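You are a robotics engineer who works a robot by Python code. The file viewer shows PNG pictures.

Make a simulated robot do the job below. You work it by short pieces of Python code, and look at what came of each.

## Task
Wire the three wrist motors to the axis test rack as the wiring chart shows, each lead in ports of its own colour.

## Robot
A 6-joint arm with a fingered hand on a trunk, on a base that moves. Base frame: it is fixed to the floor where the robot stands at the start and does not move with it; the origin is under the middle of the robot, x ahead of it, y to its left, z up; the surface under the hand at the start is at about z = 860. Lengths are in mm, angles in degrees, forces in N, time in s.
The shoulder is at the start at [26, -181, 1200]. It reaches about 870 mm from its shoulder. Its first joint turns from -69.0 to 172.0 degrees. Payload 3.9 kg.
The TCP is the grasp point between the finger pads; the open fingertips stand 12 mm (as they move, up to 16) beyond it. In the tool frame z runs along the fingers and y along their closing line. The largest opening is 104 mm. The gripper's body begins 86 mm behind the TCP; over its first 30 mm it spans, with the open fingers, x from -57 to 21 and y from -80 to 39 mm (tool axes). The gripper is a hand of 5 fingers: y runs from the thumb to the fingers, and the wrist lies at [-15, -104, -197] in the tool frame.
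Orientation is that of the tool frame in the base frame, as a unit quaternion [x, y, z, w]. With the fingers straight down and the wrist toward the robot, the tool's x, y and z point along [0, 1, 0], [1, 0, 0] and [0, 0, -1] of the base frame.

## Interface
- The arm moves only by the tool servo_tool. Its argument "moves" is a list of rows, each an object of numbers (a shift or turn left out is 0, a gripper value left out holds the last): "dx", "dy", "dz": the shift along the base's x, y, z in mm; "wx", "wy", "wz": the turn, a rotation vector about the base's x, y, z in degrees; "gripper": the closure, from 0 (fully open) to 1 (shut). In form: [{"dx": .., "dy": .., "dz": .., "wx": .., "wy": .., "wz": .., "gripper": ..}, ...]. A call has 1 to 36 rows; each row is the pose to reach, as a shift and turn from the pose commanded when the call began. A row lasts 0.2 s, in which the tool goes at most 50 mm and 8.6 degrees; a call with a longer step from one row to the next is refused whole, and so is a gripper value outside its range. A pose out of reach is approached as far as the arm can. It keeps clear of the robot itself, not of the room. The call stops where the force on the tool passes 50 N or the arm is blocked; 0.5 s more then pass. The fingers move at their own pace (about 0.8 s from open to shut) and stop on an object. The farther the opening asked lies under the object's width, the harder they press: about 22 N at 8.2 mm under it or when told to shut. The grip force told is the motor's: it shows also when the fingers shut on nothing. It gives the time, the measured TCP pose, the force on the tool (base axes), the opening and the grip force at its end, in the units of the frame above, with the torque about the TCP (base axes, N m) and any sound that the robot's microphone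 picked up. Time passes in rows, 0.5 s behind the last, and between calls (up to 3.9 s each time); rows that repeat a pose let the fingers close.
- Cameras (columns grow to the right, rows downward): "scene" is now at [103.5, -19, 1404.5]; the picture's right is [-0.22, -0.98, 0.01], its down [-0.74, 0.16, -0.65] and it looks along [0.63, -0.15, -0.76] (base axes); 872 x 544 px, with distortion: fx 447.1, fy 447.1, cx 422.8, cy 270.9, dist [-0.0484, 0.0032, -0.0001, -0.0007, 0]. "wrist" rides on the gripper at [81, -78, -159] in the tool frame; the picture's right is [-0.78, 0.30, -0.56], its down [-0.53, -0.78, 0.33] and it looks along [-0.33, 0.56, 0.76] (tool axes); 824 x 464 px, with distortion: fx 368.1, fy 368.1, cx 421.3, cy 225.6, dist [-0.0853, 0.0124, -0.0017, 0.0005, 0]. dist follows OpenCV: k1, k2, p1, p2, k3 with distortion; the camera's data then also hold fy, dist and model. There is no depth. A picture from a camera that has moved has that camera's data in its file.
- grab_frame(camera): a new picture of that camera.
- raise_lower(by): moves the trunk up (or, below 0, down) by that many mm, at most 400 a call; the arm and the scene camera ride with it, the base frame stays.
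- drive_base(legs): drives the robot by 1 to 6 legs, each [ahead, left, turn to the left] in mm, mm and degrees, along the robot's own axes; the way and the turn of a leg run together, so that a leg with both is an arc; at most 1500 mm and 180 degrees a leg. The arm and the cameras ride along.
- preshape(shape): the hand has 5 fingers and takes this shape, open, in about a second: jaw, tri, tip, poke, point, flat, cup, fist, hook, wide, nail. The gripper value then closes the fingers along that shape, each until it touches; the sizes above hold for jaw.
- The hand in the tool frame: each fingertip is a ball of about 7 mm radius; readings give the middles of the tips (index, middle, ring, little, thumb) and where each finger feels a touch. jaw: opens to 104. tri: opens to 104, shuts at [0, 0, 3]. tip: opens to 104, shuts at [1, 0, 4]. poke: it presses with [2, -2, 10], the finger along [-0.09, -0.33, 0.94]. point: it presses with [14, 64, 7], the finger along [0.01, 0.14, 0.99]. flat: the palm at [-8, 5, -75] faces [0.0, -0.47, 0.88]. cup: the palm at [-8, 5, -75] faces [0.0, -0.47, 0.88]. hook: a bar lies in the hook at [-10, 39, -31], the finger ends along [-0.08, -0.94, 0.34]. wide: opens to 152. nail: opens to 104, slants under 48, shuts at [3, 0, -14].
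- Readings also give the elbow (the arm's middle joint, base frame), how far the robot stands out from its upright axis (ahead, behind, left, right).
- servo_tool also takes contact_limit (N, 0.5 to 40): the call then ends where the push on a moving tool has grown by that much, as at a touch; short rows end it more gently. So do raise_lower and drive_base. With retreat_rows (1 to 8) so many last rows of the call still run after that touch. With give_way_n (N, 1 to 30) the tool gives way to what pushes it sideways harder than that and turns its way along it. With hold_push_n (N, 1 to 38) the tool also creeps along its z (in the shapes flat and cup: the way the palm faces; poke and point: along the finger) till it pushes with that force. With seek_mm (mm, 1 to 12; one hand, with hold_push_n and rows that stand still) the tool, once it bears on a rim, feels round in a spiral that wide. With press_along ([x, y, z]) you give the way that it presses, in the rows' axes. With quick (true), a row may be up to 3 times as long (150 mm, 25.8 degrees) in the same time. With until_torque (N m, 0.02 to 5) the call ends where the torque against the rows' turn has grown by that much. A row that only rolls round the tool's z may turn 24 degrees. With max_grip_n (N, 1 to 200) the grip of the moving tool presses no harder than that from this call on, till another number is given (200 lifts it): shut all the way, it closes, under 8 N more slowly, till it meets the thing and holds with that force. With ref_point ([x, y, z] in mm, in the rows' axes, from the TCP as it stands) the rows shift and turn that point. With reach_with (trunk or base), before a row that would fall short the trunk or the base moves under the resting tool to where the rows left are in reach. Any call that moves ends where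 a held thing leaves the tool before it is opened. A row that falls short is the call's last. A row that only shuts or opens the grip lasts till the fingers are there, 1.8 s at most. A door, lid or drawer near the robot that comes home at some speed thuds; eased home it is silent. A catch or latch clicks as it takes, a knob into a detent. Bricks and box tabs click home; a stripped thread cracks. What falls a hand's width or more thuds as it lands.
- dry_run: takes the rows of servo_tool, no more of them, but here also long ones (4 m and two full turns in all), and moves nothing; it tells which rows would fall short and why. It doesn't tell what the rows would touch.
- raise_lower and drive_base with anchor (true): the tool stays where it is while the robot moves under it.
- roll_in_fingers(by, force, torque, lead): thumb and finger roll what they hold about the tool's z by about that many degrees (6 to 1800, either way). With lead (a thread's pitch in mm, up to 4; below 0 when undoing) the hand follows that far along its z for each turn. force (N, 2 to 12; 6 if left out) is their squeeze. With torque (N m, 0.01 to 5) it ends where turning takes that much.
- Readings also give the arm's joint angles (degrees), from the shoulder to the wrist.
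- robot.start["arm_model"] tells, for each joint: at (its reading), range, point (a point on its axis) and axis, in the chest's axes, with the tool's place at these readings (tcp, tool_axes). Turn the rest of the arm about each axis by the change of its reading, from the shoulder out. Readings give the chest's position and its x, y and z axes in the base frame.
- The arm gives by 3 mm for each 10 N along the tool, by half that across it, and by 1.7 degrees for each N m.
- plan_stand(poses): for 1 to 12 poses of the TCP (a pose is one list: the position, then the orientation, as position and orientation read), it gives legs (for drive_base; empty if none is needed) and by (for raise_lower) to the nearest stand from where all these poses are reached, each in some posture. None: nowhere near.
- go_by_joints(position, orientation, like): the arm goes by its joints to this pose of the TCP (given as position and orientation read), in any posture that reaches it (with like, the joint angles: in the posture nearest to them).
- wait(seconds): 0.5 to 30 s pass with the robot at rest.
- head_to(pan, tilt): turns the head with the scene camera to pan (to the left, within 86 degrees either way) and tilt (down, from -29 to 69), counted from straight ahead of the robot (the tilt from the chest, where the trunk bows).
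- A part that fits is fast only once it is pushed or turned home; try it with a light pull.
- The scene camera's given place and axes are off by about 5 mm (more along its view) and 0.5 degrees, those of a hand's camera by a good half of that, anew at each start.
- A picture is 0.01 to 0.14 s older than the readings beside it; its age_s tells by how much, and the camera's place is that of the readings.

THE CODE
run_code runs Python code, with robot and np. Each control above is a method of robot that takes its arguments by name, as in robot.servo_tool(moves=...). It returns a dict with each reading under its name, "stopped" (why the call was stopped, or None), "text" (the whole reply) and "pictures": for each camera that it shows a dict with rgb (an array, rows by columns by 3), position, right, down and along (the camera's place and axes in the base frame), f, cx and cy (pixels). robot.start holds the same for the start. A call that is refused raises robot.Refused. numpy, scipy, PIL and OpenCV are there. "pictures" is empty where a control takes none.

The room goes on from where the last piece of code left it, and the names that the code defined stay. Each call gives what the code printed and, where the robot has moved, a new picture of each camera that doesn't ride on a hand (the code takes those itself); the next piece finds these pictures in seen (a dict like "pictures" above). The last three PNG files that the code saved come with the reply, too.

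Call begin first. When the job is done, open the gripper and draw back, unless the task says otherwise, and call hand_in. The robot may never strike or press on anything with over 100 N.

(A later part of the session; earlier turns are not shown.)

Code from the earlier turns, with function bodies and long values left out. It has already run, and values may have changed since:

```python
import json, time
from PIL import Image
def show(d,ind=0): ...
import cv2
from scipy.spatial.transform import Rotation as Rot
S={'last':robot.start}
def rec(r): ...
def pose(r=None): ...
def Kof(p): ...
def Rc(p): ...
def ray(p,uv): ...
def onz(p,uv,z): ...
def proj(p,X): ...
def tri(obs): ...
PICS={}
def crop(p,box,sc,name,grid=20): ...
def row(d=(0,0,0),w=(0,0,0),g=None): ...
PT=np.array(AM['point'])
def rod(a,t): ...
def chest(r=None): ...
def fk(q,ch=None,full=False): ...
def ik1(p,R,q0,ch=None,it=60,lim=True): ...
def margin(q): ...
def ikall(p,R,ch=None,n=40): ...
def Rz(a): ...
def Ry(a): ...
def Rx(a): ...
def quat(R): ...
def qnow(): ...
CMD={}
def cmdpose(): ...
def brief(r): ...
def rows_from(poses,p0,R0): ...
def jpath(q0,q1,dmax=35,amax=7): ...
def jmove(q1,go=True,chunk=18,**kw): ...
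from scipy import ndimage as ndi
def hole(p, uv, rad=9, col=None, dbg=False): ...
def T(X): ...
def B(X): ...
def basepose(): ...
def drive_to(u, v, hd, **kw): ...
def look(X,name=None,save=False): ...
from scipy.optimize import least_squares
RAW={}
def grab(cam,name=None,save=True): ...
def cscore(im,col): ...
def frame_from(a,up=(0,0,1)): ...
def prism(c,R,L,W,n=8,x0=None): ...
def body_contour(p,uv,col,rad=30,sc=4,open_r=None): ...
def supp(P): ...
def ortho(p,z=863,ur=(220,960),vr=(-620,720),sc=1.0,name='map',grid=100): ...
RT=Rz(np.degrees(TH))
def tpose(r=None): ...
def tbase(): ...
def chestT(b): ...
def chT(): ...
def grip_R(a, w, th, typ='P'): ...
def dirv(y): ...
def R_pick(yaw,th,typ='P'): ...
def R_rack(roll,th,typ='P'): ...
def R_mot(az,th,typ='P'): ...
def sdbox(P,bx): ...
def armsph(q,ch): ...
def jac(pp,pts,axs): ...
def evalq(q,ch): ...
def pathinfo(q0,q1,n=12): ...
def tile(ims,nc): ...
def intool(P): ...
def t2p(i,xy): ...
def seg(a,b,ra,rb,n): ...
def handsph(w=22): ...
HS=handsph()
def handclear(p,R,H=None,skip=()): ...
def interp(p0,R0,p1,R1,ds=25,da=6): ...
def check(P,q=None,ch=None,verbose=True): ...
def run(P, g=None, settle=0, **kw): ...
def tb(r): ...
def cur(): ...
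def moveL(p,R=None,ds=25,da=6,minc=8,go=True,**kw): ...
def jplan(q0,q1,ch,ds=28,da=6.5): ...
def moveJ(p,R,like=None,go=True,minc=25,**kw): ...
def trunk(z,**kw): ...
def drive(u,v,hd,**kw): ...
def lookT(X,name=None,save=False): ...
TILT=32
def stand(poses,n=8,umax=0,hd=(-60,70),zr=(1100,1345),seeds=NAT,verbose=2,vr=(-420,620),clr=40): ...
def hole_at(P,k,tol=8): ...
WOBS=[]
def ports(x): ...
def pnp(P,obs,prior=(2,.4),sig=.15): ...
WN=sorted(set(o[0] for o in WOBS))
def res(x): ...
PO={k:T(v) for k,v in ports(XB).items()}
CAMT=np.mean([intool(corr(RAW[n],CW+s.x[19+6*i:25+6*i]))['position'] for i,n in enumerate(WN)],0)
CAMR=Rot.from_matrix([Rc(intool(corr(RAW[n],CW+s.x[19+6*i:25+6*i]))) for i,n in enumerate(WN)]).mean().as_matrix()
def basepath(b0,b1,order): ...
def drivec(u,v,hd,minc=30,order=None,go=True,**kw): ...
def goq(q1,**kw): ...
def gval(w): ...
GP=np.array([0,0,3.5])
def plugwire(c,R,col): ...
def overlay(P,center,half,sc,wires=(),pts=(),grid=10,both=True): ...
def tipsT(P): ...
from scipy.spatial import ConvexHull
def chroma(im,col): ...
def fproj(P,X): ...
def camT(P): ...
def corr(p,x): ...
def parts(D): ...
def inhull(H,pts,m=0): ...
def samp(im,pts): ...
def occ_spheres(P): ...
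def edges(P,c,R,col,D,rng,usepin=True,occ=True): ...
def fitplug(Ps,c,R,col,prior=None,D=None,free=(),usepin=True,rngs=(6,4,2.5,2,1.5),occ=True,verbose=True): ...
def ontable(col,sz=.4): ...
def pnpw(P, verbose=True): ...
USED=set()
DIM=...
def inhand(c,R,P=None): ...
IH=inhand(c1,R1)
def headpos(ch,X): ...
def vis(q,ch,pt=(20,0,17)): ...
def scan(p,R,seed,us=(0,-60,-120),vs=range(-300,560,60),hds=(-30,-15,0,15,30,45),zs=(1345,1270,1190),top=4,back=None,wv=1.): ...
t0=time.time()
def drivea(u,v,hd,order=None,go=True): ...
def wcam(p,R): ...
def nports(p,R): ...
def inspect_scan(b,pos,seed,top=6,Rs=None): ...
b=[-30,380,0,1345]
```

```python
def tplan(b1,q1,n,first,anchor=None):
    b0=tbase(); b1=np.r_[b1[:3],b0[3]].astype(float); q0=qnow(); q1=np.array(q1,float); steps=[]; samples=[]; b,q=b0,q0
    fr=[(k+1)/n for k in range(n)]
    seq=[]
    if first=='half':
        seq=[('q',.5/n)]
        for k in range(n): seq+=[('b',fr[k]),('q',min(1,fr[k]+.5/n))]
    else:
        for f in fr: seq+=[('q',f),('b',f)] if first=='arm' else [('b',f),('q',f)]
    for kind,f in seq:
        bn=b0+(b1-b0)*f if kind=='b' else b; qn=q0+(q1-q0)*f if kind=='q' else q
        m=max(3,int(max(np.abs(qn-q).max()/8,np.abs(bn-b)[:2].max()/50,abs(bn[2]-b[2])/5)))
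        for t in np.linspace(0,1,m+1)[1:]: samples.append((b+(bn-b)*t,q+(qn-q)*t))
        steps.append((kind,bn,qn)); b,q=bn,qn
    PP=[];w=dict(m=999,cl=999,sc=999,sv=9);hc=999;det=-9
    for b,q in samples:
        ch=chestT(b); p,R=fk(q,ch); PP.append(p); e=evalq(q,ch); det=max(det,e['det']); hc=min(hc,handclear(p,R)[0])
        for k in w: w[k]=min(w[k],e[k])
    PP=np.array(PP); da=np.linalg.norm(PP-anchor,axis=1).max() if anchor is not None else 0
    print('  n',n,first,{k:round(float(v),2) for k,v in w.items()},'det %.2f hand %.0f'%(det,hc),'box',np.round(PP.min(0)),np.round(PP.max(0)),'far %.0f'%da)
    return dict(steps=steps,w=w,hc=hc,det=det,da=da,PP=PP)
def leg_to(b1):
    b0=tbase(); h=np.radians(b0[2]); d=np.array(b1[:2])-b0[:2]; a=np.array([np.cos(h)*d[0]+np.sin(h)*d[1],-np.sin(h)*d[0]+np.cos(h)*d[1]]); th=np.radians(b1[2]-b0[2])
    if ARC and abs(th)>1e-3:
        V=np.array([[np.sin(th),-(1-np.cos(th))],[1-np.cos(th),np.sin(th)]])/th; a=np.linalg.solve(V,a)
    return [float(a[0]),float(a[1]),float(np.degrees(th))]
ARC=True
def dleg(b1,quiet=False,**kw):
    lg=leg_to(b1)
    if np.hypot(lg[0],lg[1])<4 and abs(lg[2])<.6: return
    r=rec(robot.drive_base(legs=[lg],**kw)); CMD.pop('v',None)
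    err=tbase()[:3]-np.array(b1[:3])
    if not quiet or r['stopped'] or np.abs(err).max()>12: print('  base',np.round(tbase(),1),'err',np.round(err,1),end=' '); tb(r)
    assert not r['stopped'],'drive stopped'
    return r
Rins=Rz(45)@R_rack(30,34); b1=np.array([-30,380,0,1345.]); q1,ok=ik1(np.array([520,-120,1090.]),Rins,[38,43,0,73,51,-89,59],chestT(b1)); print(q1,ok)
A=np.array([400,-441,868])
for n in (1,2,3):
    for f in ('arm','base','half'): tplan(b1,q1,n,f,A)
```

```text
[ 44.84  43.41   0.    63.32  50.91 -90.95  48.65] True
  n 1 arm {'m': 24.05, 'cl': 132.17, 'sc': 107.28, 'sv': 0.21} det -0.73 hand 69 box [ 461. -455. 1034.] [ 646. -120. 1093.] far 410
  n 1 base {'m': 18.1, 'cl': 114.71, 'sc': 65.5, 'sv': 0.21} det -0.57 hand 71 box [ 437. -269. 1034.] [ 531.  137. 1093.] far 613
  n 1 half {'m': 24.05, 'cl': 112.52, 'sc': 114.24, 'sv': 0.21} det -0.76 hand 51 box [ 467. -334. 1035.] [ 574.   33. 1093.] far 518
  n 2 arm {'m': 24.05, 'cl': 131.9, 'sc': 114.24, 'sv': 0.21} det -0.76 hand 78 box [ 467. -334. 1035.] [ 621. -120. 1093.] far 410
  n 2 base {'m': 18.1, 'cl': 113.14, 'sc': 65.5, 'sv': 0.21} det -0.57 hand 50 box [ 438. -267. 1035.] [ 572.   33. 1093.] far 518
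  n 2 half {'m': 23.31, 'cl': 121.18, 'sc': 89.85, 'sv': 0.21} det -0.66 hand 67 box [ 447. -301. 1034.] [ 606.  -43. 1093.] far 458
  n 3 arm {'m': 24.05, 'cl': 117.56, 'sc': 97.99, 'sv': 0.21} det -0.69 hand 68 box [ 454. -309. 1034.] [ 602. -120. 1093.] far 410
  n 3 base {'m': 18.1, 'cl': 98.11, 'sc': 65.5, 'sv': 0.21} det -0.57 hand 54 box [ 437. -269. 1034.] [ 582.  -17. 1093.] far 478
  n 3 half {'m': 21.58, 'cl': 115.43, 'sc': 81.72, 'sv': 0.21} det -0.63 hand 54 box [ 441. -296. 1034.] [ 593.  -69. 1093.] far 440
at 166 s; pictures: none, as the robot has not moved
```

```python
def texec(pl,minc=30):
    assert pl['w']['cl']>15 and pl['hc']>minc and pl['det']<-.15 and pl['w']['m']>2
    for kind,b,q in pl['steps']:
        if kind=='b': dleg(b,quiet=True)
        else:
            ch=chT(); p0,R0=cur(); q0,_=ik1(p0,R0,qnow(),ch); qs,P=jplan(q0,q,ch); r=run(P[1:]); assert not r['stopped'] and np.abs(qnow()-q).max()<20,'arm step failed'
def tb(r):
    p,R=tpose(r); s='T%s q%s F%s w %.1f gf %.1f'%(np.round(p,1),np.round(r['joint angles']).astype(int).tolist(),np.round(RT.T@r['force'],1),r['grip_width'],r['grasp_force'])
    if r['stopped']: s+='\n  STOPPED: '+str(r['stopped'])[:90]
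    known=('clock','position','orientation','force','wrist_torque','grip_width','grasp_force','shape','fingertips','joint angles','elbow','trunk travel','robot x','stands out','chest','head pan','joints allow','touch','mean force','stopped in')
    ex=[l for l in r['text'].split('\n') if not l.startswith(known)]
    if r.get('touch'): s+=' t:'+''.join('-' if t is None else 'imrlT'[i] for i,t in enumerate(r['touch']))
    if 'mean force' in r: s+=' mF%s'%np.round(RT.T@r['mean force'],1)
    if ex: s+='\n  '+' | '.join(ex)
    print(s)
def drive(u,v,hd,**kw): return dleg([u,v,hd],**kw)
texec(tplan(b1,q1,2,'arm',A))
moveL([520,-120,1090],Rins,settle=1)
s_=lookT([520,-120,1000],'s'); w=grab('wrist','w')
```

```text
n 2 arm {'m': 24.05, 'cl': 131.9, 'sc': 114.24, 'sv': 0.21} det -0.76 hand 78 box [ 467. -334. 1035.] [ 621. -120. 1093.] far 410
T[ 551.  -335.7 1035.6] q[26, 26, 0, 96, 27, -89, 52] F[ 0.6 -1.1  0.3] w 11.6 gf 22.4 t:i---T
T[ 622.9 -306.  1089.5] q[44, 44, 0, 65, 52, -91, 50] F[-0.5 -0.4 -0.3] w 11.6 gf 22.1 t:i---T
check ok True {'m': 23.93, 'cl': 183.57, 'sc': 319.39, 'sv': 0.21} hand (117.6, 'rackports', 2) jump 3 qend [ 46.  42.   0.  62.  49. -91.  48.]
T[ 519.  -121.3 1090.8] q[45, 43, 0, 65, 51, -92, 50] F[ 0.1  0.8 -0.4] w 11.2 gf 22.0 t:i---T
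at 181 s; pictures: scene, w.png
```

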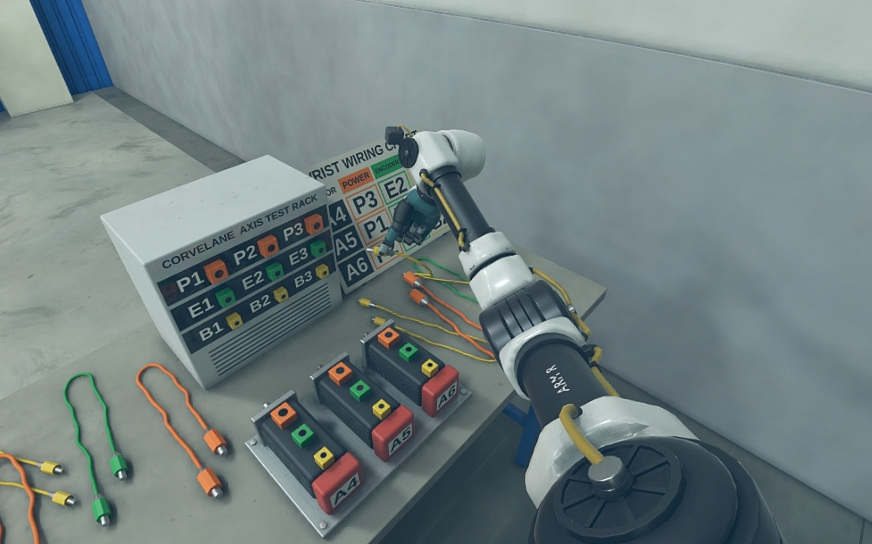

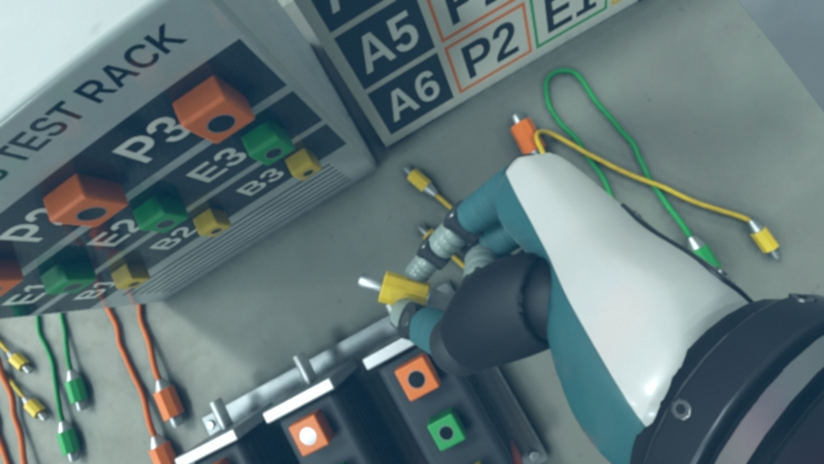

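```python
def toolfromcam(Pw):
    Pt=camT(Pw); R=Rc(Pt)@CAMR.T; return Pt['position']-R@CAMT,R
def measure(col,IH,scene=True,show=True,sy=1.0,name='o',prior_w=(3,6)):
    w=pnpw(grab('wrist','w',False)); p,R=toolfromcam(w); w['tcp']=(B(p),RT@R); Ps=[w]
    c0,R0=p+R@IH[0],R@IH[1]
    if scene:
        s_=grab('scene','s',False); s_['tcp']=w['tcp']; Ps.append(s_)
    def prior(c,RR):
        cc=R.T@(c-p); a=R.T@RR[:,0]; los=(IH[0]-CAMT)/np.linalg.norm(IH[0]-CAMT)
        da=np.cross(IH[1][:,0],los)
        return np.array([(cc-IH[0])@los/prior_w[0],(a-IH[1][:,0])@los*57/prior_w[1]])
    c,RR,_=fitplug(Ps,c0,R0,col,prior,verbose=False)
    cc=R.T@(c-p); Rh=R.T@RR; a=Rh[:,0]; tip=c+RR[:,0]*(DIM[col]['L']/2+DIM[col]['lp'])
    print('  in hand c',np.round(cc,1),'tilt %.1f skew %.1f'%(np.degrees(np.arctan2(a[2],a[0])),np.degrees(np.arcsin(a[1]))),'| tip',np.round(tip,1),'axis',np.round(RR[:,0],3),'| true-cmd',np.round(p-cur()[0],1))
    if show:
        ims=overlay(w,c,55,4,plugwire(c,RR,col))
        if scene: ims+=overlay(s_,c,22,10,plugwire(c,RR,col))
        Image.fromarray(tile(ims,4 if scene else 2)).save(name+'.png')
    return dict(IH=(cc,Rh),tip=tip,axis=RR[:,0],c=c,R=RR,p=p,Rt=R,w=w)
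m=measure('B',IH)
```

```text
pnp ['P2', 'P3', 'E1', 'E2', 'E3', 'B2', 'B3', 'PA5', 'PA6', 'EA6'] [-0.17  0.75  0.54 -0.    0.01  0.  ] sd 0.08
  in hand c [ 3.1 -0.8  6.5] tilt 29.0 skew 1.5 | tip [ 539.8  -98.1 1089.2] axis [0.75 0.65 0.06] | true-cmd [-1.6 -0.7  0.4]
at 186 s; pictures: o.png
```

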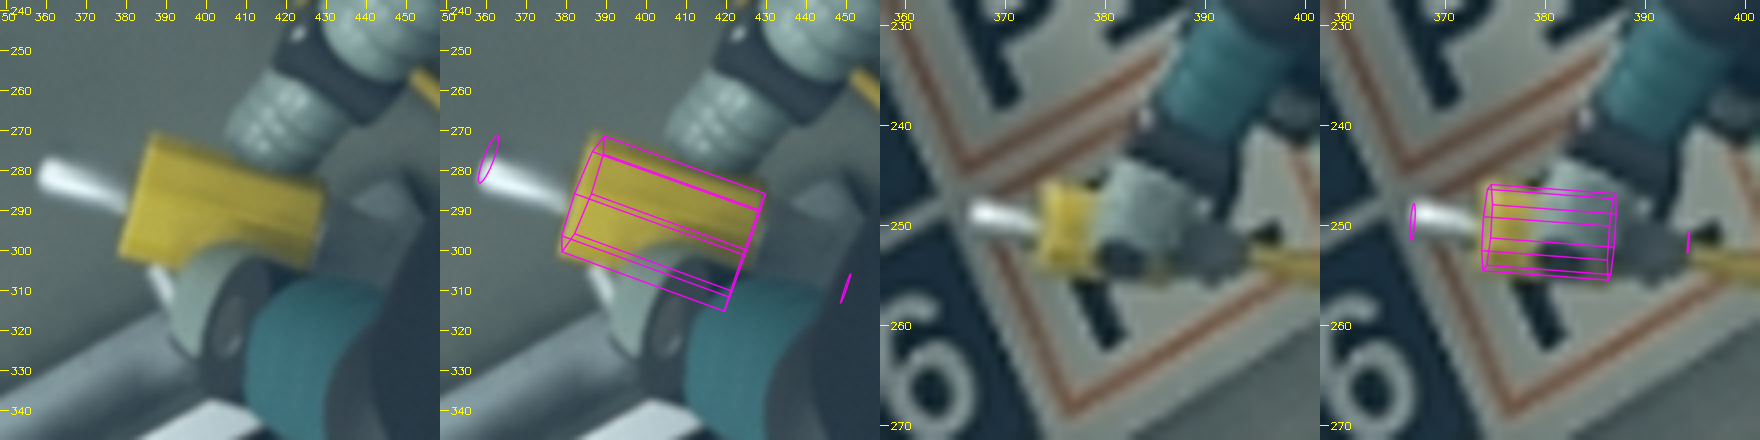

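```python
w0,s0=PICS['w'],PICS['s']
r=rec(robot.wait(seconds=8)); tb(r); print(r['wrist_torque'],r['fingertips'],r['touch'])
w1=grab('wrist','w',False); s1=grab('scene','s',False)
Image.fromarray(tile([crop(w0,(350,250,460,330),4,None),crop(w1,(350,250,460,330),4,None),crop(s0,(360,232,415,272),8,None),crop(s1,(360,232,415,272),8,None)],4)).save('o.png')
```

```text
T[ 519.2 -121.1 1090.8] q[45, 43, 0, 65, 51, -92, 50] F[-0.5 -0.6 -0.4] w 10.5 gf 21.3 t:i---T mF[ 0.2 -0.1 -0.3]
[-0.05, -0.06, 0.0] [[0.9, 11.2, 4.4], [-8.5, -1.9, -59.3], [-24.9, -4.5, -66.1], [-36.7, -6.2, -71.7], [-0.9, -12.6, 2.4]] [[0.1, 7.5, 3.2], None, None, None, [-0.9, -7.8, 2.7]]
at 196 s; pictures: scene, o.png
```

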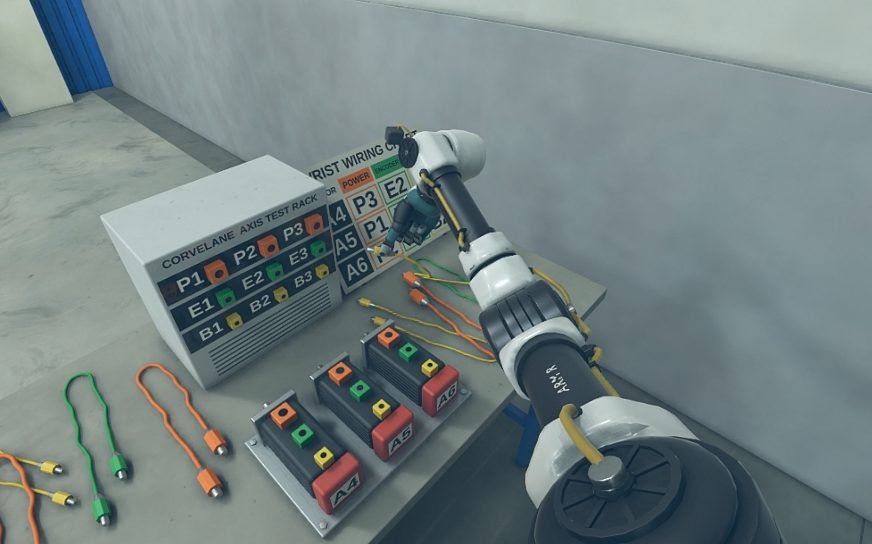

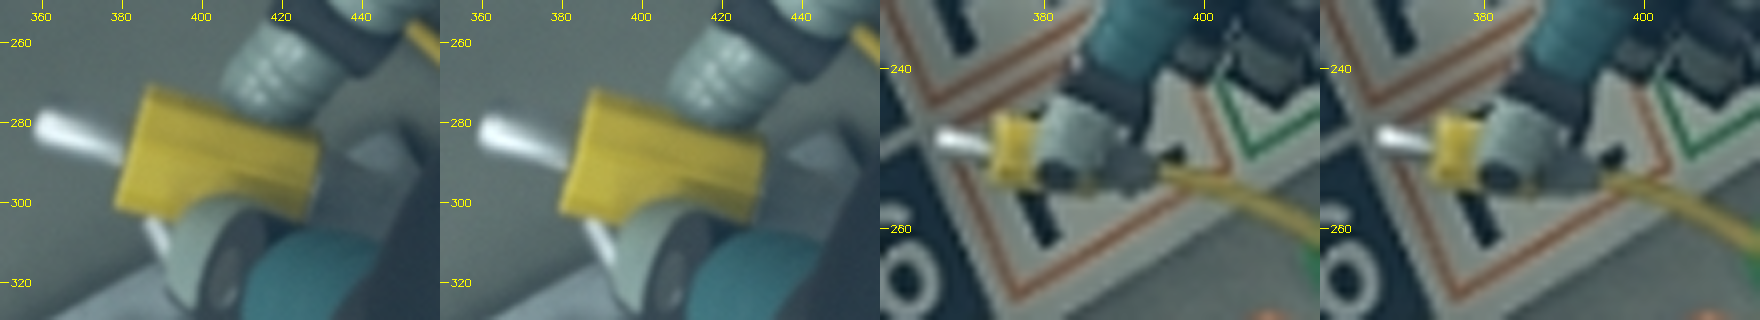

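```python
_edges0=edges
def cablepts(P,c,R,col,D,occ=True):
    out=[]; sp=occ_spheres(P) if occ else None; ch=P['_ch'+col]
    for b in (2.5,4.5,6.5):
        xl=np.array([-D['L']/2-D['lc']-b,0,0]); X=R@xl+c; x=fproj(P,X); t=fproj(P,X+R[:,0])-x; l=np.linalg.norm(t); sc=P['f']/np.linalg.norm(X-P['position'])
        if l<.55*sc or not(8<x[0]<ch.shape[1]-8 and 8<x[1]<ch.shape[0]-8): continue
        if sp is not None:
            d=X-P['position']; L=np.linalg.norm(d); d/=L; s=(sp[:,:3]-P['position'])@d; dist=np.linalg.norm(sp[:,:3]-P['position']-np.outer(s,d),axis=1)
            if ((dist<sp[:,3]+1)&(s<L)&(s>0)).any(): continue
        n=np.array([-t[1],t[0]])/l; ts=np.arange(-8*sc-1,8*sc+1,.25); pr=samp(ch,x+np.outer(ts,n)); k=np.argmax(pr*np.exp(-(ts/(9*sc))**2)); lo=np.percentile(pr,15)
        if pr[k]-lo<10: continue
        m=pr>(pr[k]+lo)/2; L_,_=ndi.label(m); mm=L_==L_[k]
        if mm[0] or mm[-1] or mm.sum()*.25>D['cab']*sc*1.6+2: continue
        ww=(pr-(pr[k]+lo)/2)*mm; out.append((xl,x+n*(ww@ts)/ww.sum(),n))
    return out
def fitplug(Ps,c,R,col,prior=None,D=None,free=(),usepin=True,rngs=(6,3.5,2,1.5),occ=True,verbose=True,cable=True):
    Ps=[camT(P) for P in Ps]; D=dict(D or DIM[col]); c=np.array(c,float); R=R.copy(); c0,R0=c.copy(),R.copy(); pa=parts(D)
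    for it,rng in enumerate(rngs):
        F=[]
        for P in Ps:
            e=edges(P,c,R,col,D,max(1.5,rng*(1 if P['rgb'].shape[1]==824 else .6)),usepin and it>1,occ)
            f=[(pa[pi][i]*(1-t)+pa[pi][j]*t,x,n,w*(.45 if pi and abs(i-j)>=15 and (i<16)!=(j<16) else 1)) for pi,i,j,t,x,n,w in e]
            if cable and it>0: f+=[(xl,x,n,1.0) for xl,x,n in cablepts(P,c,R,col,D,occ)]
            F.append([np.array(a) for a in zip(*f)] if f else None)
        unpack=lambda x:(c+x[:3],R@Rot.from_rotvec(np.radians(x[3:6])).as_matrix())
        def res(x):
            cc,RR=unpack(x); o=[((fproj(P,f[0]@RR.T+cc)-f[1])*f[2]).sum(1)*f[3]/.35 for P,f in zip(Ps,F) if f]
            o.append(prior(cc,RR) if prior else []); o.append((cc-c0)/15); o.append(np.degrees(Rot.from_matrix(R0.T@RR).as_rotvec())/[6,20,20])
            return np.concatenate(o)
        s=least_squares(res,np.zeros(6),loss='soft_l1',f_scale=2 if it<2 else 1.2,ftol=1e-4); c,R=unpack(s.x)
    n=[len(f[0]) if f else 0 for f in F]; cov=np.linalg.inv(s.jac.T@s.jac); S['fit']=(n,np.median(np.abs(s.fun[:sum(n)]))*.35 if sum(n) else 9)
    if verbose: print('  fit',col,np.round(c,1),'axis',np.round(R[:,0],3),'yaw %.1f'%(np.degrees(np.arctan2(R[1,0],R[0,0]))%360),'n',n,'mad %.2f'%S['fit'][1],'sd',np.sqrt(np.diag(cov))[[0,1,2,4,5]])
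    return c,R,D
def tiplen(col): return DIM[col]['L']/2+DIM[col]['lp']
def pose_for(IH,col,tip,Rnom,axis):
    a=Rnom@IH[1][:,0]; v=np.cross(a,axis); R=Rot.from_rotvec(v/max(np.linalg.norm(v),1e-9)*np.arcsin(np.linalg.norm(v))).as_matrix()@Rnom
    return np.array(tip,float)-R@(IH[0]+IH[1][:,0]*tiplen(col)),R
def tilt_of(IH): return np.degrees(np.arctan2(IH[1][2,0],IH[1][0,0]))
t0=time.time(); m=measure('B',m['IH'],prior_w=(3,12)); print(time.time()-t0)
U=np.array([1.,0,0]); p,R=pose_for(m['IH'],'B',PO['B3']+U*13.6,R_rack(20,tilt_of(m['IH'])),U); print(p,handclear(p,R),handclear(p,R,skip=['rackports']))
```

```text
pnp ['P2', 'P3', 'E1', 'E2', 'E3', 'B2', 'B3', 'PA5', 'PA6', 'EA6'] [-0.21  0.73  0.55 -0.01  0.01 -0.  ] sd 0.08
  in hand c [ 2.8 -0.7  5.9] tilt 31.5 skew 3.9 | tip [ 539.9  -98.9 1088. ] axis [0.76 0.65 0.  ] | true-cmd [-1.6 -0.6  0.4]
9.481483221054077
[635.95 -73.86 991.11] (5.6, 'rackports', 0) (25.5, 'rack', 0)
at 200 s; pictures: o.png
```

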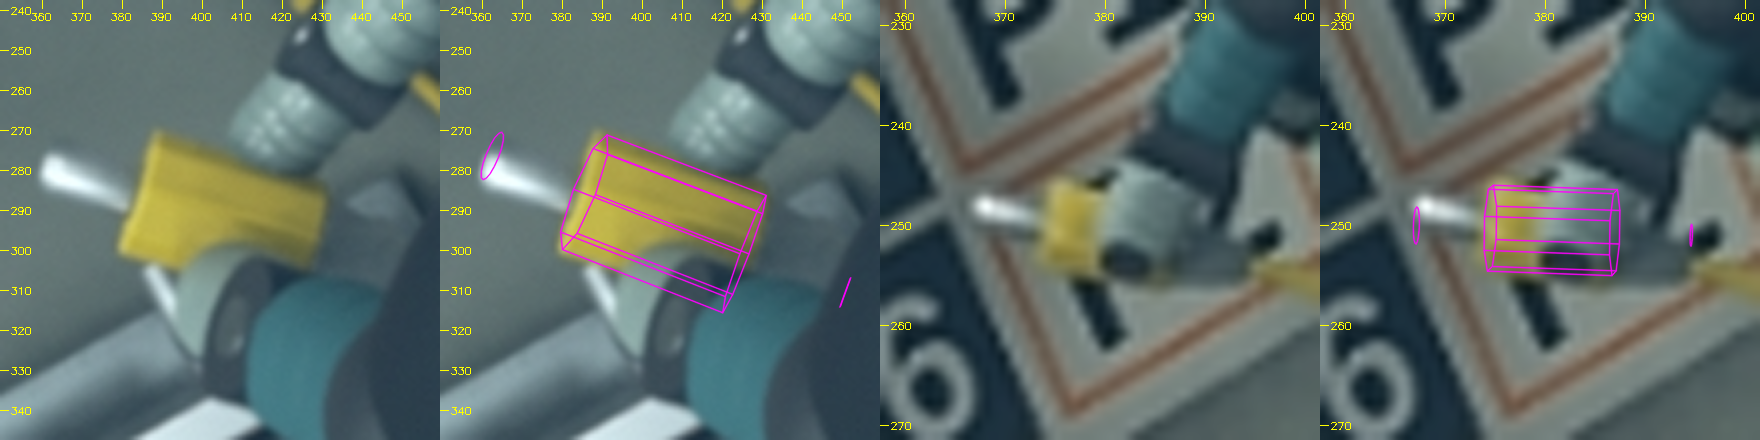

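```python
def cablepts(P,c,R,col,D,occ=True):
    out=[]; sp=occ_spheres(P) if occ else None; ch=P['_ch'+col]
    for b in (2.,4.,6.):
        xl=np.array([-D['L']/2-D['lc']-b,0,0]); X=R@xl+c; x=fproj(P,X); t=fproj(P,X+R[:,0])-x; l=np.linalg.norm(t); sc=P['f']/np.linalg.norm(X-P['position'])
        if l<.55*sc or not(8<x[0]<ch.shape[1]-8 and 8<x[1]<ch.shape[0]-8): continue
        if sp is not None:
            d=X-P['position']; L=np.linalg.norm(d); d/=L; s=(sp[:,:3]-P['position'])@d; dist=np.linalg.norm(sp[:,:3]-P['position']-np.outer(s,d),axis=1)
            if ((dist<sp[:,3]+1)&(s<L)&(s>0)).any(): continue
        n=np.array([-t[1],t[0]])/l; ts=np.arange(-12*sc-3,12*sc+3,.25); pr=samp(ch,x+np.outer(ts,n)); lo=np.percentile(pr,30); k=np.argmax((pr-lo)*np.exp(-(ts/(12*sc))**2))
        while 0<k<len(pr)-1 and max(pr[k-1],pr[k+1])>pr[k]: k+=1 if pr[k+1]>pr[k-1] else -1
        if pr[k]-lo<10: continue
        th=lo+.65*(pr[k]-lo); L_,_=ndi.label(pr>th); mm=L_==L_[k]
        if mm[0] or mm[-1] or mm.sum()*.25>D['cab']*sc*1.6+3.5: continue
        ww=(pr-th)*mm; out.append((xl,x+n*(ww@ts)/ww.sum(),n))
    return out
w=camT(m['w']); s_=PICS['s']; s_['tcp']=w['tcp']; s_=camT(s_)
for P in (w,s_): edges(P,m['c'],m['R'],'B',DIM['B'],2)
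print(cablepts(s_,m['c'],m['R'],'B',DIM['B']))
for L,W in [(22.8,15),(23.5,15),(24,15.5),(24,15)]:
    D=dict(DIM['B'],L=L,W=W)
    t0=time.time(); c,RR,_=fitplug([w,s_],m['c'],m['R'],'B',None,D); a=m['Rt'].T@RR[:,0]; print(L,W,m['Rt'].T@(c-m['p']),np.degrees(np.arctan2(a[2],a[0])),np.degrees(a[1]),time.time()-t0)
Image.fromarray(tile(overlay(w,c,50,6,plugwire(c,RR,'B'))+overlay(s_,c,25,12,plugwire(c,RR,'B')),2)).save('o.png')
```

```text
[(array([-27.4,   0. ,   0. ]), array([395.56, 255.46]), array([ 0.04, -1.  ])), (array([-29.4,   0. ,   0. ]), array([396.67, 255.14]), array([ 0.04, -1.  ])), (array([-31.4,   0. ,   0. ]), array([397.77, 255.09]), array([ 0.04, -1.  ]))]
  fit B [ 521.2 -114.4 1086.4] axis [0.77 0.61 0.19] yaw 38.7 n [84, 30] mad 0.20 sd [0.11 0.1  0.27 1.07 0.6 ]
22.8 15 [ 2.69 -0.13  7.5 ] 21.502983884143177 -0.31493444784840885 0.1517479419708252
  fit B [ 521.3 -114.7 1086. ] axis [0.73 0.63 0.26] yaw 40.9 n [72, 31] mad 0.20 sd [0.08 0.07 0.23 0.72 0.57]
23.5 15 [2.42 0.35 7.55] 18.952060984995978 -4.276456289810052 0.1720588207244873
  fit B [ 521.3 -114.9 1085.6] axis [0.72 0.64 0.27] yaw 41.4 n [62, 31] mad 0.20 sd [0.08 0.08 0.24 0.69 0.61]
24 15.5 [2.15 0.63 7.73] 18.849445487719642 -4.931284904506211 0.14562177658081055
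  fit B [ 521.2 -114.8 1085.8] axis [0.73 0.63 0.28] yaw 40.9 n [69, 32] mad 0.22 sd [0.08 0.08 0.24 0.79 0.54]
24 15 [2.17 0.44 7.6 ] 18.26432586281221 -4.688459953914615 0.16774415969848633
at 200 s; pictures: o.png
```

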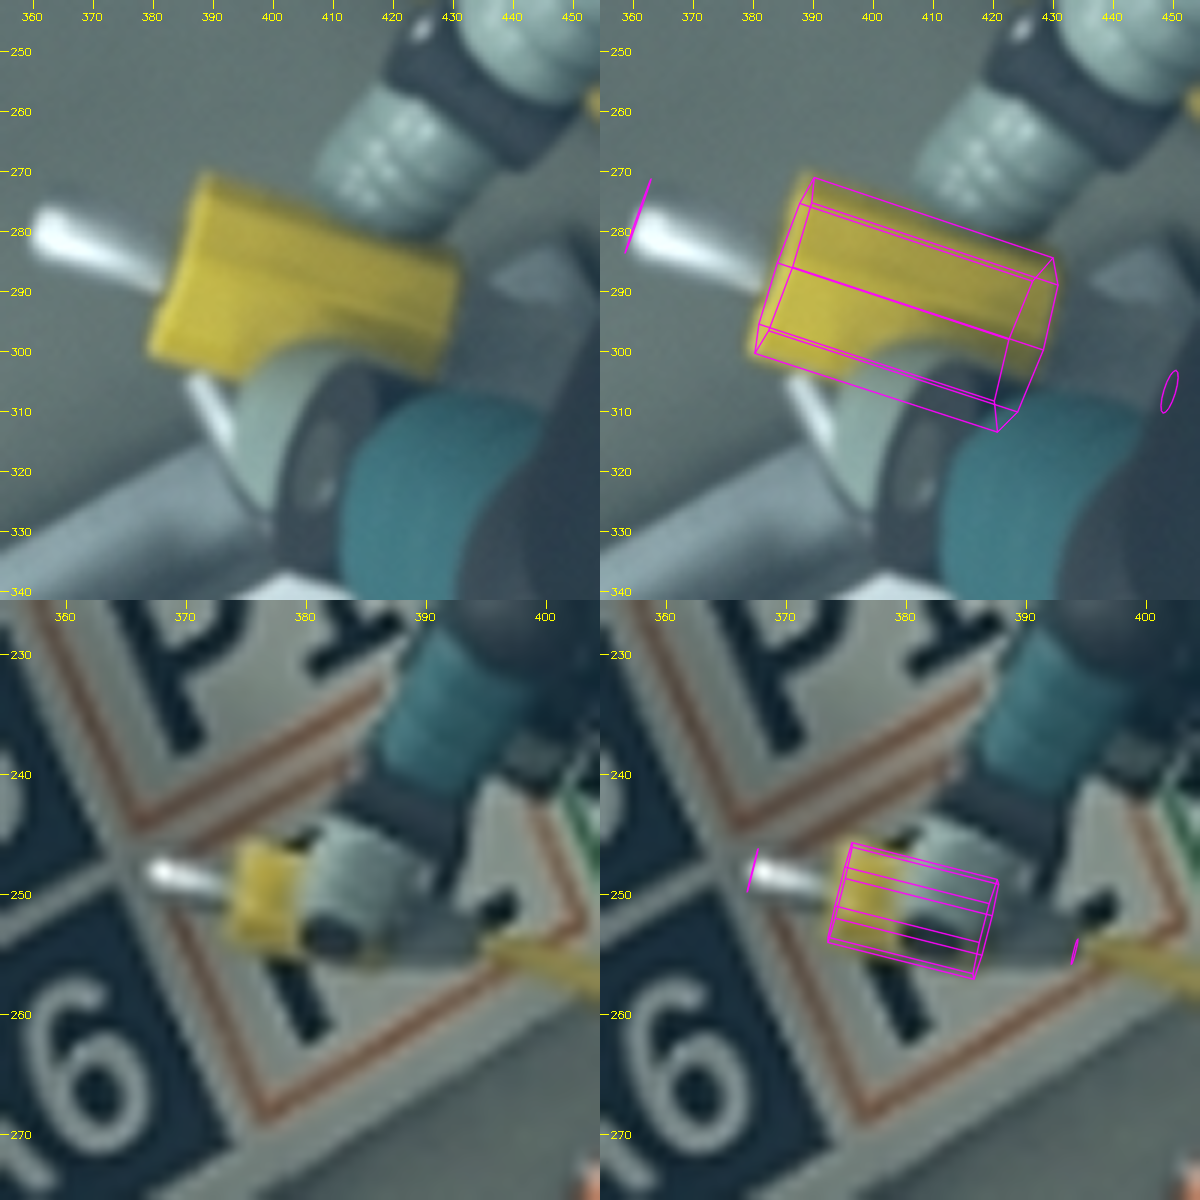

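```python
DIM['B']['L']=23.3
c,RR,_=fitplug([w,s_],c,RR,'B'); IH=(m['Rt'].T@(c-m['p']),m['Rt'].T@RR); print(IH[0],tilt_of(IH))
# expect about 2 more degrees of creep before the pin gets there
Cr=Ry(2); IH=(GP+Cr@(IH[0]-GP),Cr@IH[1]); print(IH[0],tilt_of(IH))
p,R=pose_for(IH,'B',PO['B3']+U*13.6,R_rack(25,tilt_of(IH)),U); print(p,handclear(p,R),handclear(p,R,skip=['rackports']))
assert handclear(p,R,skip=['rackports'])[0]>10
pre=p-U*(13.6+9)
p0,R0=cur(); P=interp(p0,R0,pre+[-35,0,25],R,35,8)+interp(pre+[-35,0,25],R,pre,R,15)
ok,wv,hc,q,j=check(P); assert ok and wv['cl']>10 and hc[0]>10
run(P,settle=1)
m=measure('B',IH,scene=False,prior_w=(.3,1.5)); print(m['tip']-PO['B3'])
Image.fromarray(PICS['w']['rgb']).save('w.png')
```

```text
fit B [ 521.3 -114.7 1086. ] axis [0.73 0.63 0.27] yaw 40.7 n [73, 31] mad 0.22 sd [0.09 0.07 0.24 0.78 0.59]
[2.43 0.33 7.54] 18.306392750250435
[2.57 0.33 7.45] 16.306392750250435
[636.58 -73.68 994.22] (5.7, 'rackports', 7) (11.2, 'rack', 41)
check ok False {'m': 23.44, 'cl': 50.58, 'sc': 277.72, 'sv': 0.1} hand (15.3, 'rack', 41) jump 11 qend [ 62.  17.   0.  27.  -2. -77.  87.]
Traceback (most recent call last):
  File "code50", line 10, in <module>
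    ok,wv,hc,q,j=check(P); assert ok and wv['cl']>10 and hc[0]>10
                                  ^^^^^^^^^^^^^^^^^^^^^^^^^^^^^^^
AssertionError
at 200 s; pictures: none, as the robot has not moved
```

```python
for roll in (25,35):
  p,R=pose_for(IH,'B',PO['B3']+U*13.6,R_rack(roll,tilt_of(IH)),U); print(handclear(p,R,skip=['rackports']))
  for b in [(0,300,0,1345),(10,250,0,1345),(10,200,0,1345),(10,250,10,1345)]:
    q,ok=ik1(p,R,[45,15,0,60,-10,-75,100],chestT(b)); print(roll,b,ok,np.round(q),{k:round(float(v),2) for k,v in evalq(q,chestT(b)).items()})
```

```text
(11.2, 'rack', 41)
25 (0, 300, 0, 1345) True [ 53.  12.   0.  47.  -5. -88.  93.] {'m': 27.42, 'cl': 19.69, 'sc': 257.99, 'sv': 0.23, 'det': -1.2}
25 (10, 250, 0, 1345) True [ 48.   7.   0.  57.  -8. -93.  96.] {'m': 21.8, 'cl': 19.69, 'sc': 234.24, 'sv': 0.3, 'det': -1.41}
25 (10, 200, 0, 1345) True [ 46.   1.   0.  59. -13. -95.  99.] {'m': 19.89, 'cl': 19.7, 'sc': 221.18, 'sv': 0.33, 'det': -1.48}
25 (10, 250, 10, 1345) True [  38.   20.    0.   71.    2. -100.  102.] {'m': 15.41, 'cl': 19.68, 'sc': 233.05, 'sv': 0.34, 'det': -1.29}
(7.0, 'rack', 41)
35 (0, 300, 0, 1345) True [ 56.  15.   0.  42.   7. -88.  92.] {'m': 27.12, 'cl': 19.61, 'sc': 272.65, 'sv': 0.18, 'det': -1.01}
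35 (10, 250, 0, 1345) True [ 49.  11.   0.  56.   5. -94.  96.] {'m': 20.52, 'cl': 19.63, 'sc': 246.25, 'sv': 0.27, 'det': -1.3}
35 (10, 200, 0, 1345) True [ 47.   6.   0.  60.   1. -97. 100.] {'m': 18.23, 'cl': 19.63, 'sc': 229.98, 'sv': 0.31, 'det': -1.4}
35 (10, 250, 10, 1345) True [  38.   25.    0.   70.   16. -100.  104.] {'m': 15.32, 'cl': 19.63, 'sc': 248.1, 'sv': 0.31, 'det': -1.19}
at 200 s; pictures: none, as the robot has not moved
```

```python
Cr=Ry(1); IH=(GP+Cr@(IH[0]-GP),Cr@IH[1])
ax=np.array([1,0,.07]); ax/=np.linalg.norm(ax)
p,R=pose_for(IH,'B',PO['B3']+U*13.6,R_rack(20,tilt_of(IH)),ax); print(p,handclear(p,R,skip=['rackports']))
p=p+(PO['B3']+U*13.6-(p+R@(IH[0]+IH[1][:,0]*tiplen('B'))))
pre=p-U*(13.6+9)
b=np.array([5,270,0,1345]); p0,R0=fk(qnow(),chestT(b)); P=interp(p0,R0,pre+[-35,0,25],R,35,8)+interp(pre+[-35,0,25],R,p,R,15)
ok,wv,hc,q,j=check(P,ch=chestT(b)); assert ok and wv['cl']>10 and hc[0]>4
dleg(b)
p0,R0=cur(); run(interp(p0,R0,pre+[-35,0,25],R,40,8)+interp(pre+[-35,0,25],R,pre,R,15),settle=1)
m=measure('B',IH,scene=False,prior_w=(.3,1.5)); print(m['tip']-PO['B3'])
Image.fromarray(PICS['w']['rgb']).save('w.png')
```

```text
[636.27 -73.17 992.3 ] (11.3, 'rack', 41)
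check ok True {'m': 13.71, 'cl': 26.38, 'sc': 195.24, 'sv': 0.26} hand (6.3, 'rackports', 7) jump 12 qend [ 46.   7.   0.  58. -12. -89.  96.]
  base [   4.1  268.4   -0.1 1346.7] err [-0.9 -1.6 -0.1] T[ 557.2 -235.1 1089.4] q[45, 43, 0, 64, 51, -92, 49] F[ 0.6 -0.3  0. ] w 10.7 gf 21.8 t:i---T
T[613.6 -70.3 993. ] q[41, 7, 0, 68, -12, -94, 96] F[-0.2 -0.4  1.2] w 10.7 gf 22.4 t:i---T
  pnp: no ports
  in hand c [ 2.5 -0.2  7.5] tilt 17.7 skew -2.3 | tip [643.1 -70.1 989.2] axis [ 1.   -0.02  0.02] | true-cmd [-0.6  1.4  2.3]
[-9.62  1.47  1.06]
at 206 s; pictures: scene, o.png, w.png
```

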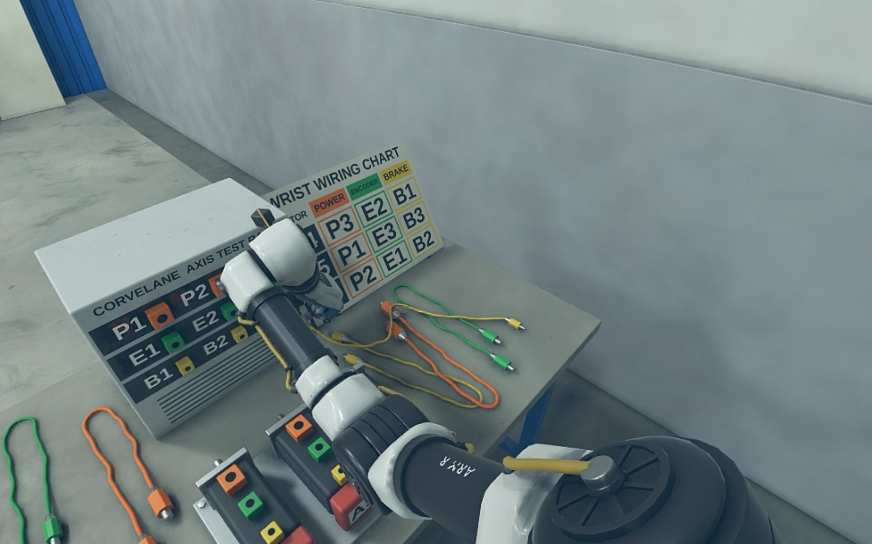

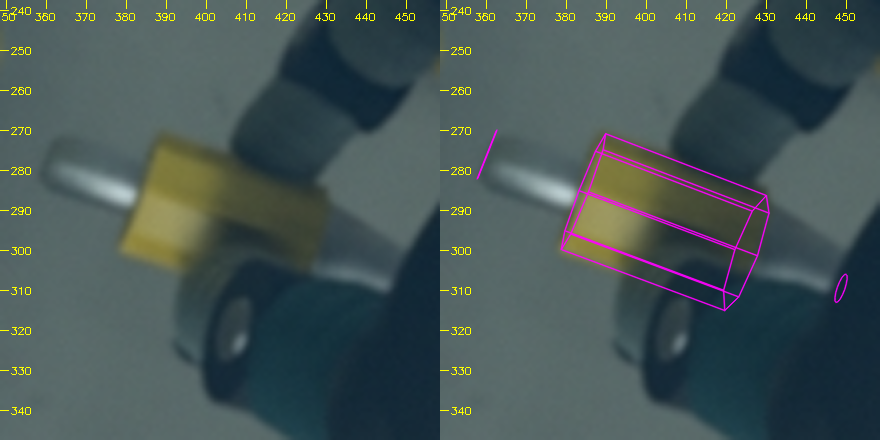

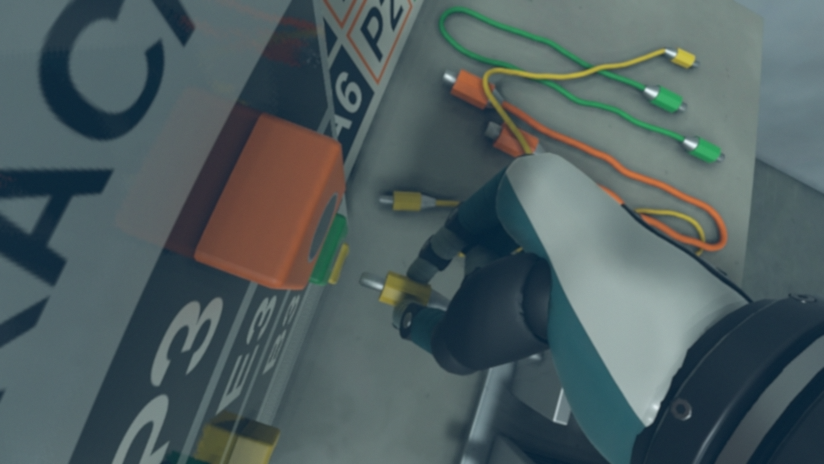

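```python
BLK={'P':28.,'E':24.,'B':20.}; BH={2:19.,3:18.}
def blockV(k,w=None,h=None,rr=1.2):
    w=w or BLK[k[0]]; h=h or BH[len(k)]; a=w/2
    sq=[(sx*(a-dx),sy*(a-dy)) for sx in(-1,1) for sy in(-1,1) for dx,dy in((0,rr*.8),(rr*.8,0))]; sq2=[(sx*(a-rr*.8),sy*(a-rr*.8)) for sx in(-1,1) for sy in(-1,1)]
    L=np.array([(x,y,d) for x,y in sq for d in (rr*.8,h)]+[(x,y,0) for x,y in sq2])
    return PO[k]+(np.c_[L[:,2],L[:,0],L[:,1]] if len(k)==2 else np.c_[L[:,0],L[:,1],-L[:,2]])
def blockedges(P,keys,rng,extra=()):
    sp=occ_spheres(P); out=[]; H,W=P['rgb'].shape[:2]; Hs={}
    for k in PO:
        V=blockV(k); d=V-P['position']
        if ((d@P['along'])/np.linalg.norm(d,axis=1)).min()<.5: continue
        uv=fproj(P,V); Hs[k]=(uv,ConvexHull(uv),np.linalg.norm(PO[k]-P['position']),V)
    ex=[ConvexHull(fproj(P,V)) for V in extra]; ts=np.arange(-rng-1,rng+1.01,.25); tt=ts[2:-2]
    for k in keys:
        if k not in Hs: continue
        uv,Hh,dist,V=Hs[k]; col=k[0]
        if '_ch'+col not in P: P['_ch'+col]=cv2.GaussianBlur(chroma(P['rgb'],col),(0,0),.6)
        vs=Hh.vertices; cen=uv.mean(0); X=[];x=[];N=[];I=[]
        for i,j in zip(vs,np.roll(vs,-1)):
            a,b=uv[i],uv[j]; l=np.linalg.norm(b-a)
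            if l<5: continue
            if i<16 and j<16 and i%2 and j%2: continue      # edges on the panel are unsure
            n=np.array([b[1]-a[1],a[0]-b[0]])/l; n*=np.sign(n@(a-cen)); m=min(8,int(l/2.5))
            for t in .12+.76*(np.arange(m)+.5)/m: Xp=V[i]*(1-t)+V[j]*t; X.append(Xp); N.append(n); I.append((i,j,t))
        if not X: continue
        X=np.array(X);N=np.array(N);x=fproj(P,X); ok=(x[:,0]>8)&(x[:,0]<W-8)&(x[:,1]>8)&(x[:,1]<H-8)
        for k2,h2 in Hs.items():
            if k2!=k and (h2[2]<dist or k2[0]==col or {k2[0],col}=={'P','B'}): ok&=~inhull(h2[1],x,2.5)
        for h2 in ex: ok&=~inhull(h2,x,3)
        if sp is not None:
            d=X-P['position']; L=np.linalg.norm(d,axis=1); d/=L[:,None]; o=sp[:,:3]-P['position']; s=d@o.T; ds=np.sqrt(np.maximum((o**2).sum(1)-s**2,0))
            ok&=~((ds<sp[:,3]+3)&(s<L[:,None]+2)&(s>0)).any(1)
        for a in np.where(ok)[0]:
            pr=samp(P['_ch'+col],x[a]+np.outer(ts,N[a])); g=pr[:-4]-pr[4:]; kk=np.argmax(g*np.exp(-(tt/(rng*1.3))**2))
            while 0<kk<len(g)-1 and max(g[kk-1],g[kk+1])>g[kk]: kk+=1 if g[kk+1]>g[kk-1] else -1
            if kk in (0,len(g)-1) or g[kk]<6: continue
            ww=np.clip(g[max(kk-4,0):kk+5]-g[kk]*.7,0,None); o_=(ww@tt[max(kk-4,0):kk+5])/ww.sum()
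            out.append((k,X[a],x[a]+o_*N[a],N[a],min(1,g[kk]/14),o_,I[a]))
    return out
for it in range(3):
    acc={c:[] for c in 'PEB'}
    for n in WN:
        P=camT(pnp(PICS[n],[(B(PO[k]),uv) for nn,k,uv,_ in WOBS if nn==n],(1,.1))[0])
        for k,X,x,N,wt,o_,(i,j,t) in blockedges(P,PO,5 if it==0 else 2.5):
            V2=blockV(k,BLK[k[0]]+1); dd=(fproj(P,V2[i]*(1-t)+V2[j]*t)-fproj(P,X))@N
            if dd>.25: acc[k[0]].append(o_/dd)
    for c_ in 'PEB': BLK[c_]+=np.median(acc[c_]); print(c_,len(acc[c_]),round(BLK[c_],2),np.std(acc[c_]).round(2),end='; ')
    print()
def pnpw(P,verbose=True,extra=()):
    P0=camT(P); Pc=P0; x=np.zeros(6); hs=[]
    for k in nports(*toolfromcam(P0)):
        X=B(PO[k]); uv=proj(P,X); h=hole(P,uv,max(8,P['f']*{'P':13,'E':11,'B':9}[k[0]]/((X-P['position'])@P['along'])),k[0])
        if h is not None and np.linalg.norm(h[:2]-uv)<4.5 and h[2]>1.2: hs.append((PO[k],h[:2],k))
    for rng in (4.5,2.5,1.8):
        E=blockedges(Pc,PO,rng,extra)
        if E: X,xx,N,wt=[np.array([e[i] for e in E]) for i in (1,2,3,4)]
        def res(x):
            c=corr(P0,x); o=[x[:3]/1.,x[3:]/.09]
            if E: o.append(((fproj(c,X)-xx)*N).sum(1)*wt/.6)
            if hs: o.append((fproj(c,[h[0] for h in hs])-[h[1] for h in hs]).ravel()/.2)
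            return np.concatenate(o)
        s=least_squares(res,x,loss='soft_l1',ftol=1e-4); x=s.x; Pc=corr(P0,x)
    sd=np.sqrt(np.diag(np.linalg.inv(s.jac.T@s.jac)))
    if verbose: print('  pnp holes',len(hs),'edges',len(E),sorted(set(e[0] for e in E)),np.round(x[:3],1),'sd',np.round(sd[:3],2),'mad %.2f'%(np.median(np.abs(s.fun[6:6+len(E)]))*.6 if E else 0))
    return Pc
t0=time.time(); w=pnpw(PICS['w']); print(time.time()-t0)
p,R=toolfromcam(w); print(p,cur()[0],tpose()[0]); tip=p+R@(m['IH'][0]+m['IH'][1][:,0]*tiplen('B')); print('tip off',tip-PO['B3'])
def blockwire(P,k):
    V=blockV(k); vs=ConvexHull(fproj(P,V)).vertices; return V[np.r_[vs,vs[0]]]
Image.fromarray(tile(overlay(w,PO['E3'],110,3,[blockwire(w,k) for k in ('P3','E3','B3')],[PO['B3'],tip],20),2)).save('o.png')
```

```text
P 617 29.63 0.81; E 459 24.99 1.08; B 461 21.02 0.76; 
P 618 29.61 0.75; E 457 25.0 0.88; B 462 21.05 0.76; 
P 618 29.6 0.75; E 457 25.0 0.89; B 462 21.05 0.76; 
  pnp holes 0 edges 56 ['B2', 'B3', 'E3', 'P3'] [0.6 1.3 0.7] sd [0.14 0.15 0.18] mad 0.28
0.0910177230834961
[611.37 -70.82 993.96] [613.67 -73.17 992.3 ] [613.56 -70.26 993.  ]
tip off [-11.38   2.35   0.3 ]
at 206 s; pictures: o.png
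```

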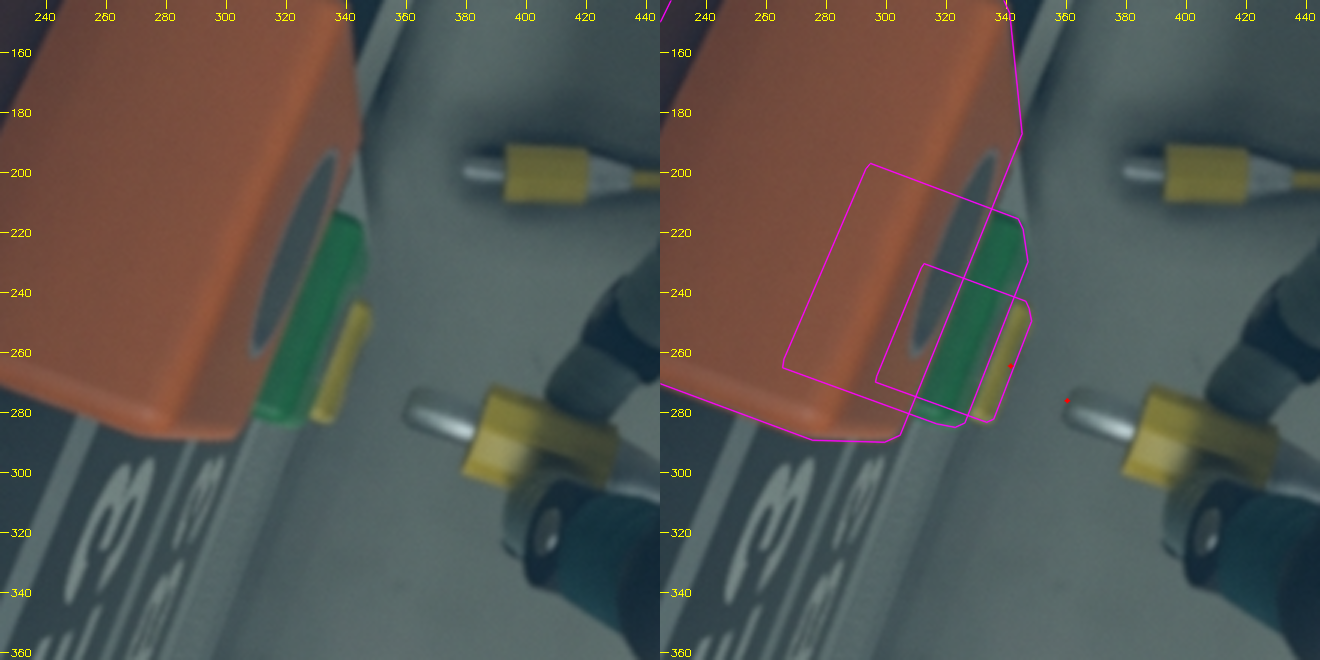

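```python
p0,R0=cur(); p1=p0+[7,-2.7,-.6]
run([(p1,R0)]*2)
r=run([(p1+U*x,R0) for x in np.arange(1.5,20,1.5)],contact_limit=5); print(r['text'].split('\n')[-1])
print('advanced',tpose()[0]-p1)
w=pnpw(grab('wrist','w',False)); p,R=toolfromcam(w); tip=p+R@(m['IH'][0]+m['IH'][1][:,0]*tiplen('B')); print('tip off',tip-PO['B3'])
Image.fromarray(tile(overlay(w,p,80,4,[blockwire(w,k) for k in ('B3',)],[PO['B3'],tip],20),2)).save('o.png')
```

```text
T[619.1 -75.2 992.5] q[42, 7, 0, 65, -12, -92, 96] F[ 1.1  0.5 -0.2] w 10.8 gf 22.1 t:i---T
  !! off by 11.8 mm 0.1 deg
T[628.8 -73.6 993.8] q[44, 7, 0, 62, -12, -91, 96] F[ 0.6  1.4 -0.4] w 10.9 gf 22.0
  STOPPED: stopped in row 9: the force on the tool changed by as much as was asked; the commanded pos t:i---T
stopped in row 9: the force on the tool changed by as much as was asked; the commanded pose now lies on the row's line, as far along as the tool got
advanced [8.12 2.23 2.1 ]
  pnp holes 0 edges 29 ['P3'] [ 0.4  0.3 -0.3] sd [0.12 0.12 0.14] mad 0.22
tip off [ 5.45 -0.5  -0.59]
at 210 s; pictures: scene, o.png
```

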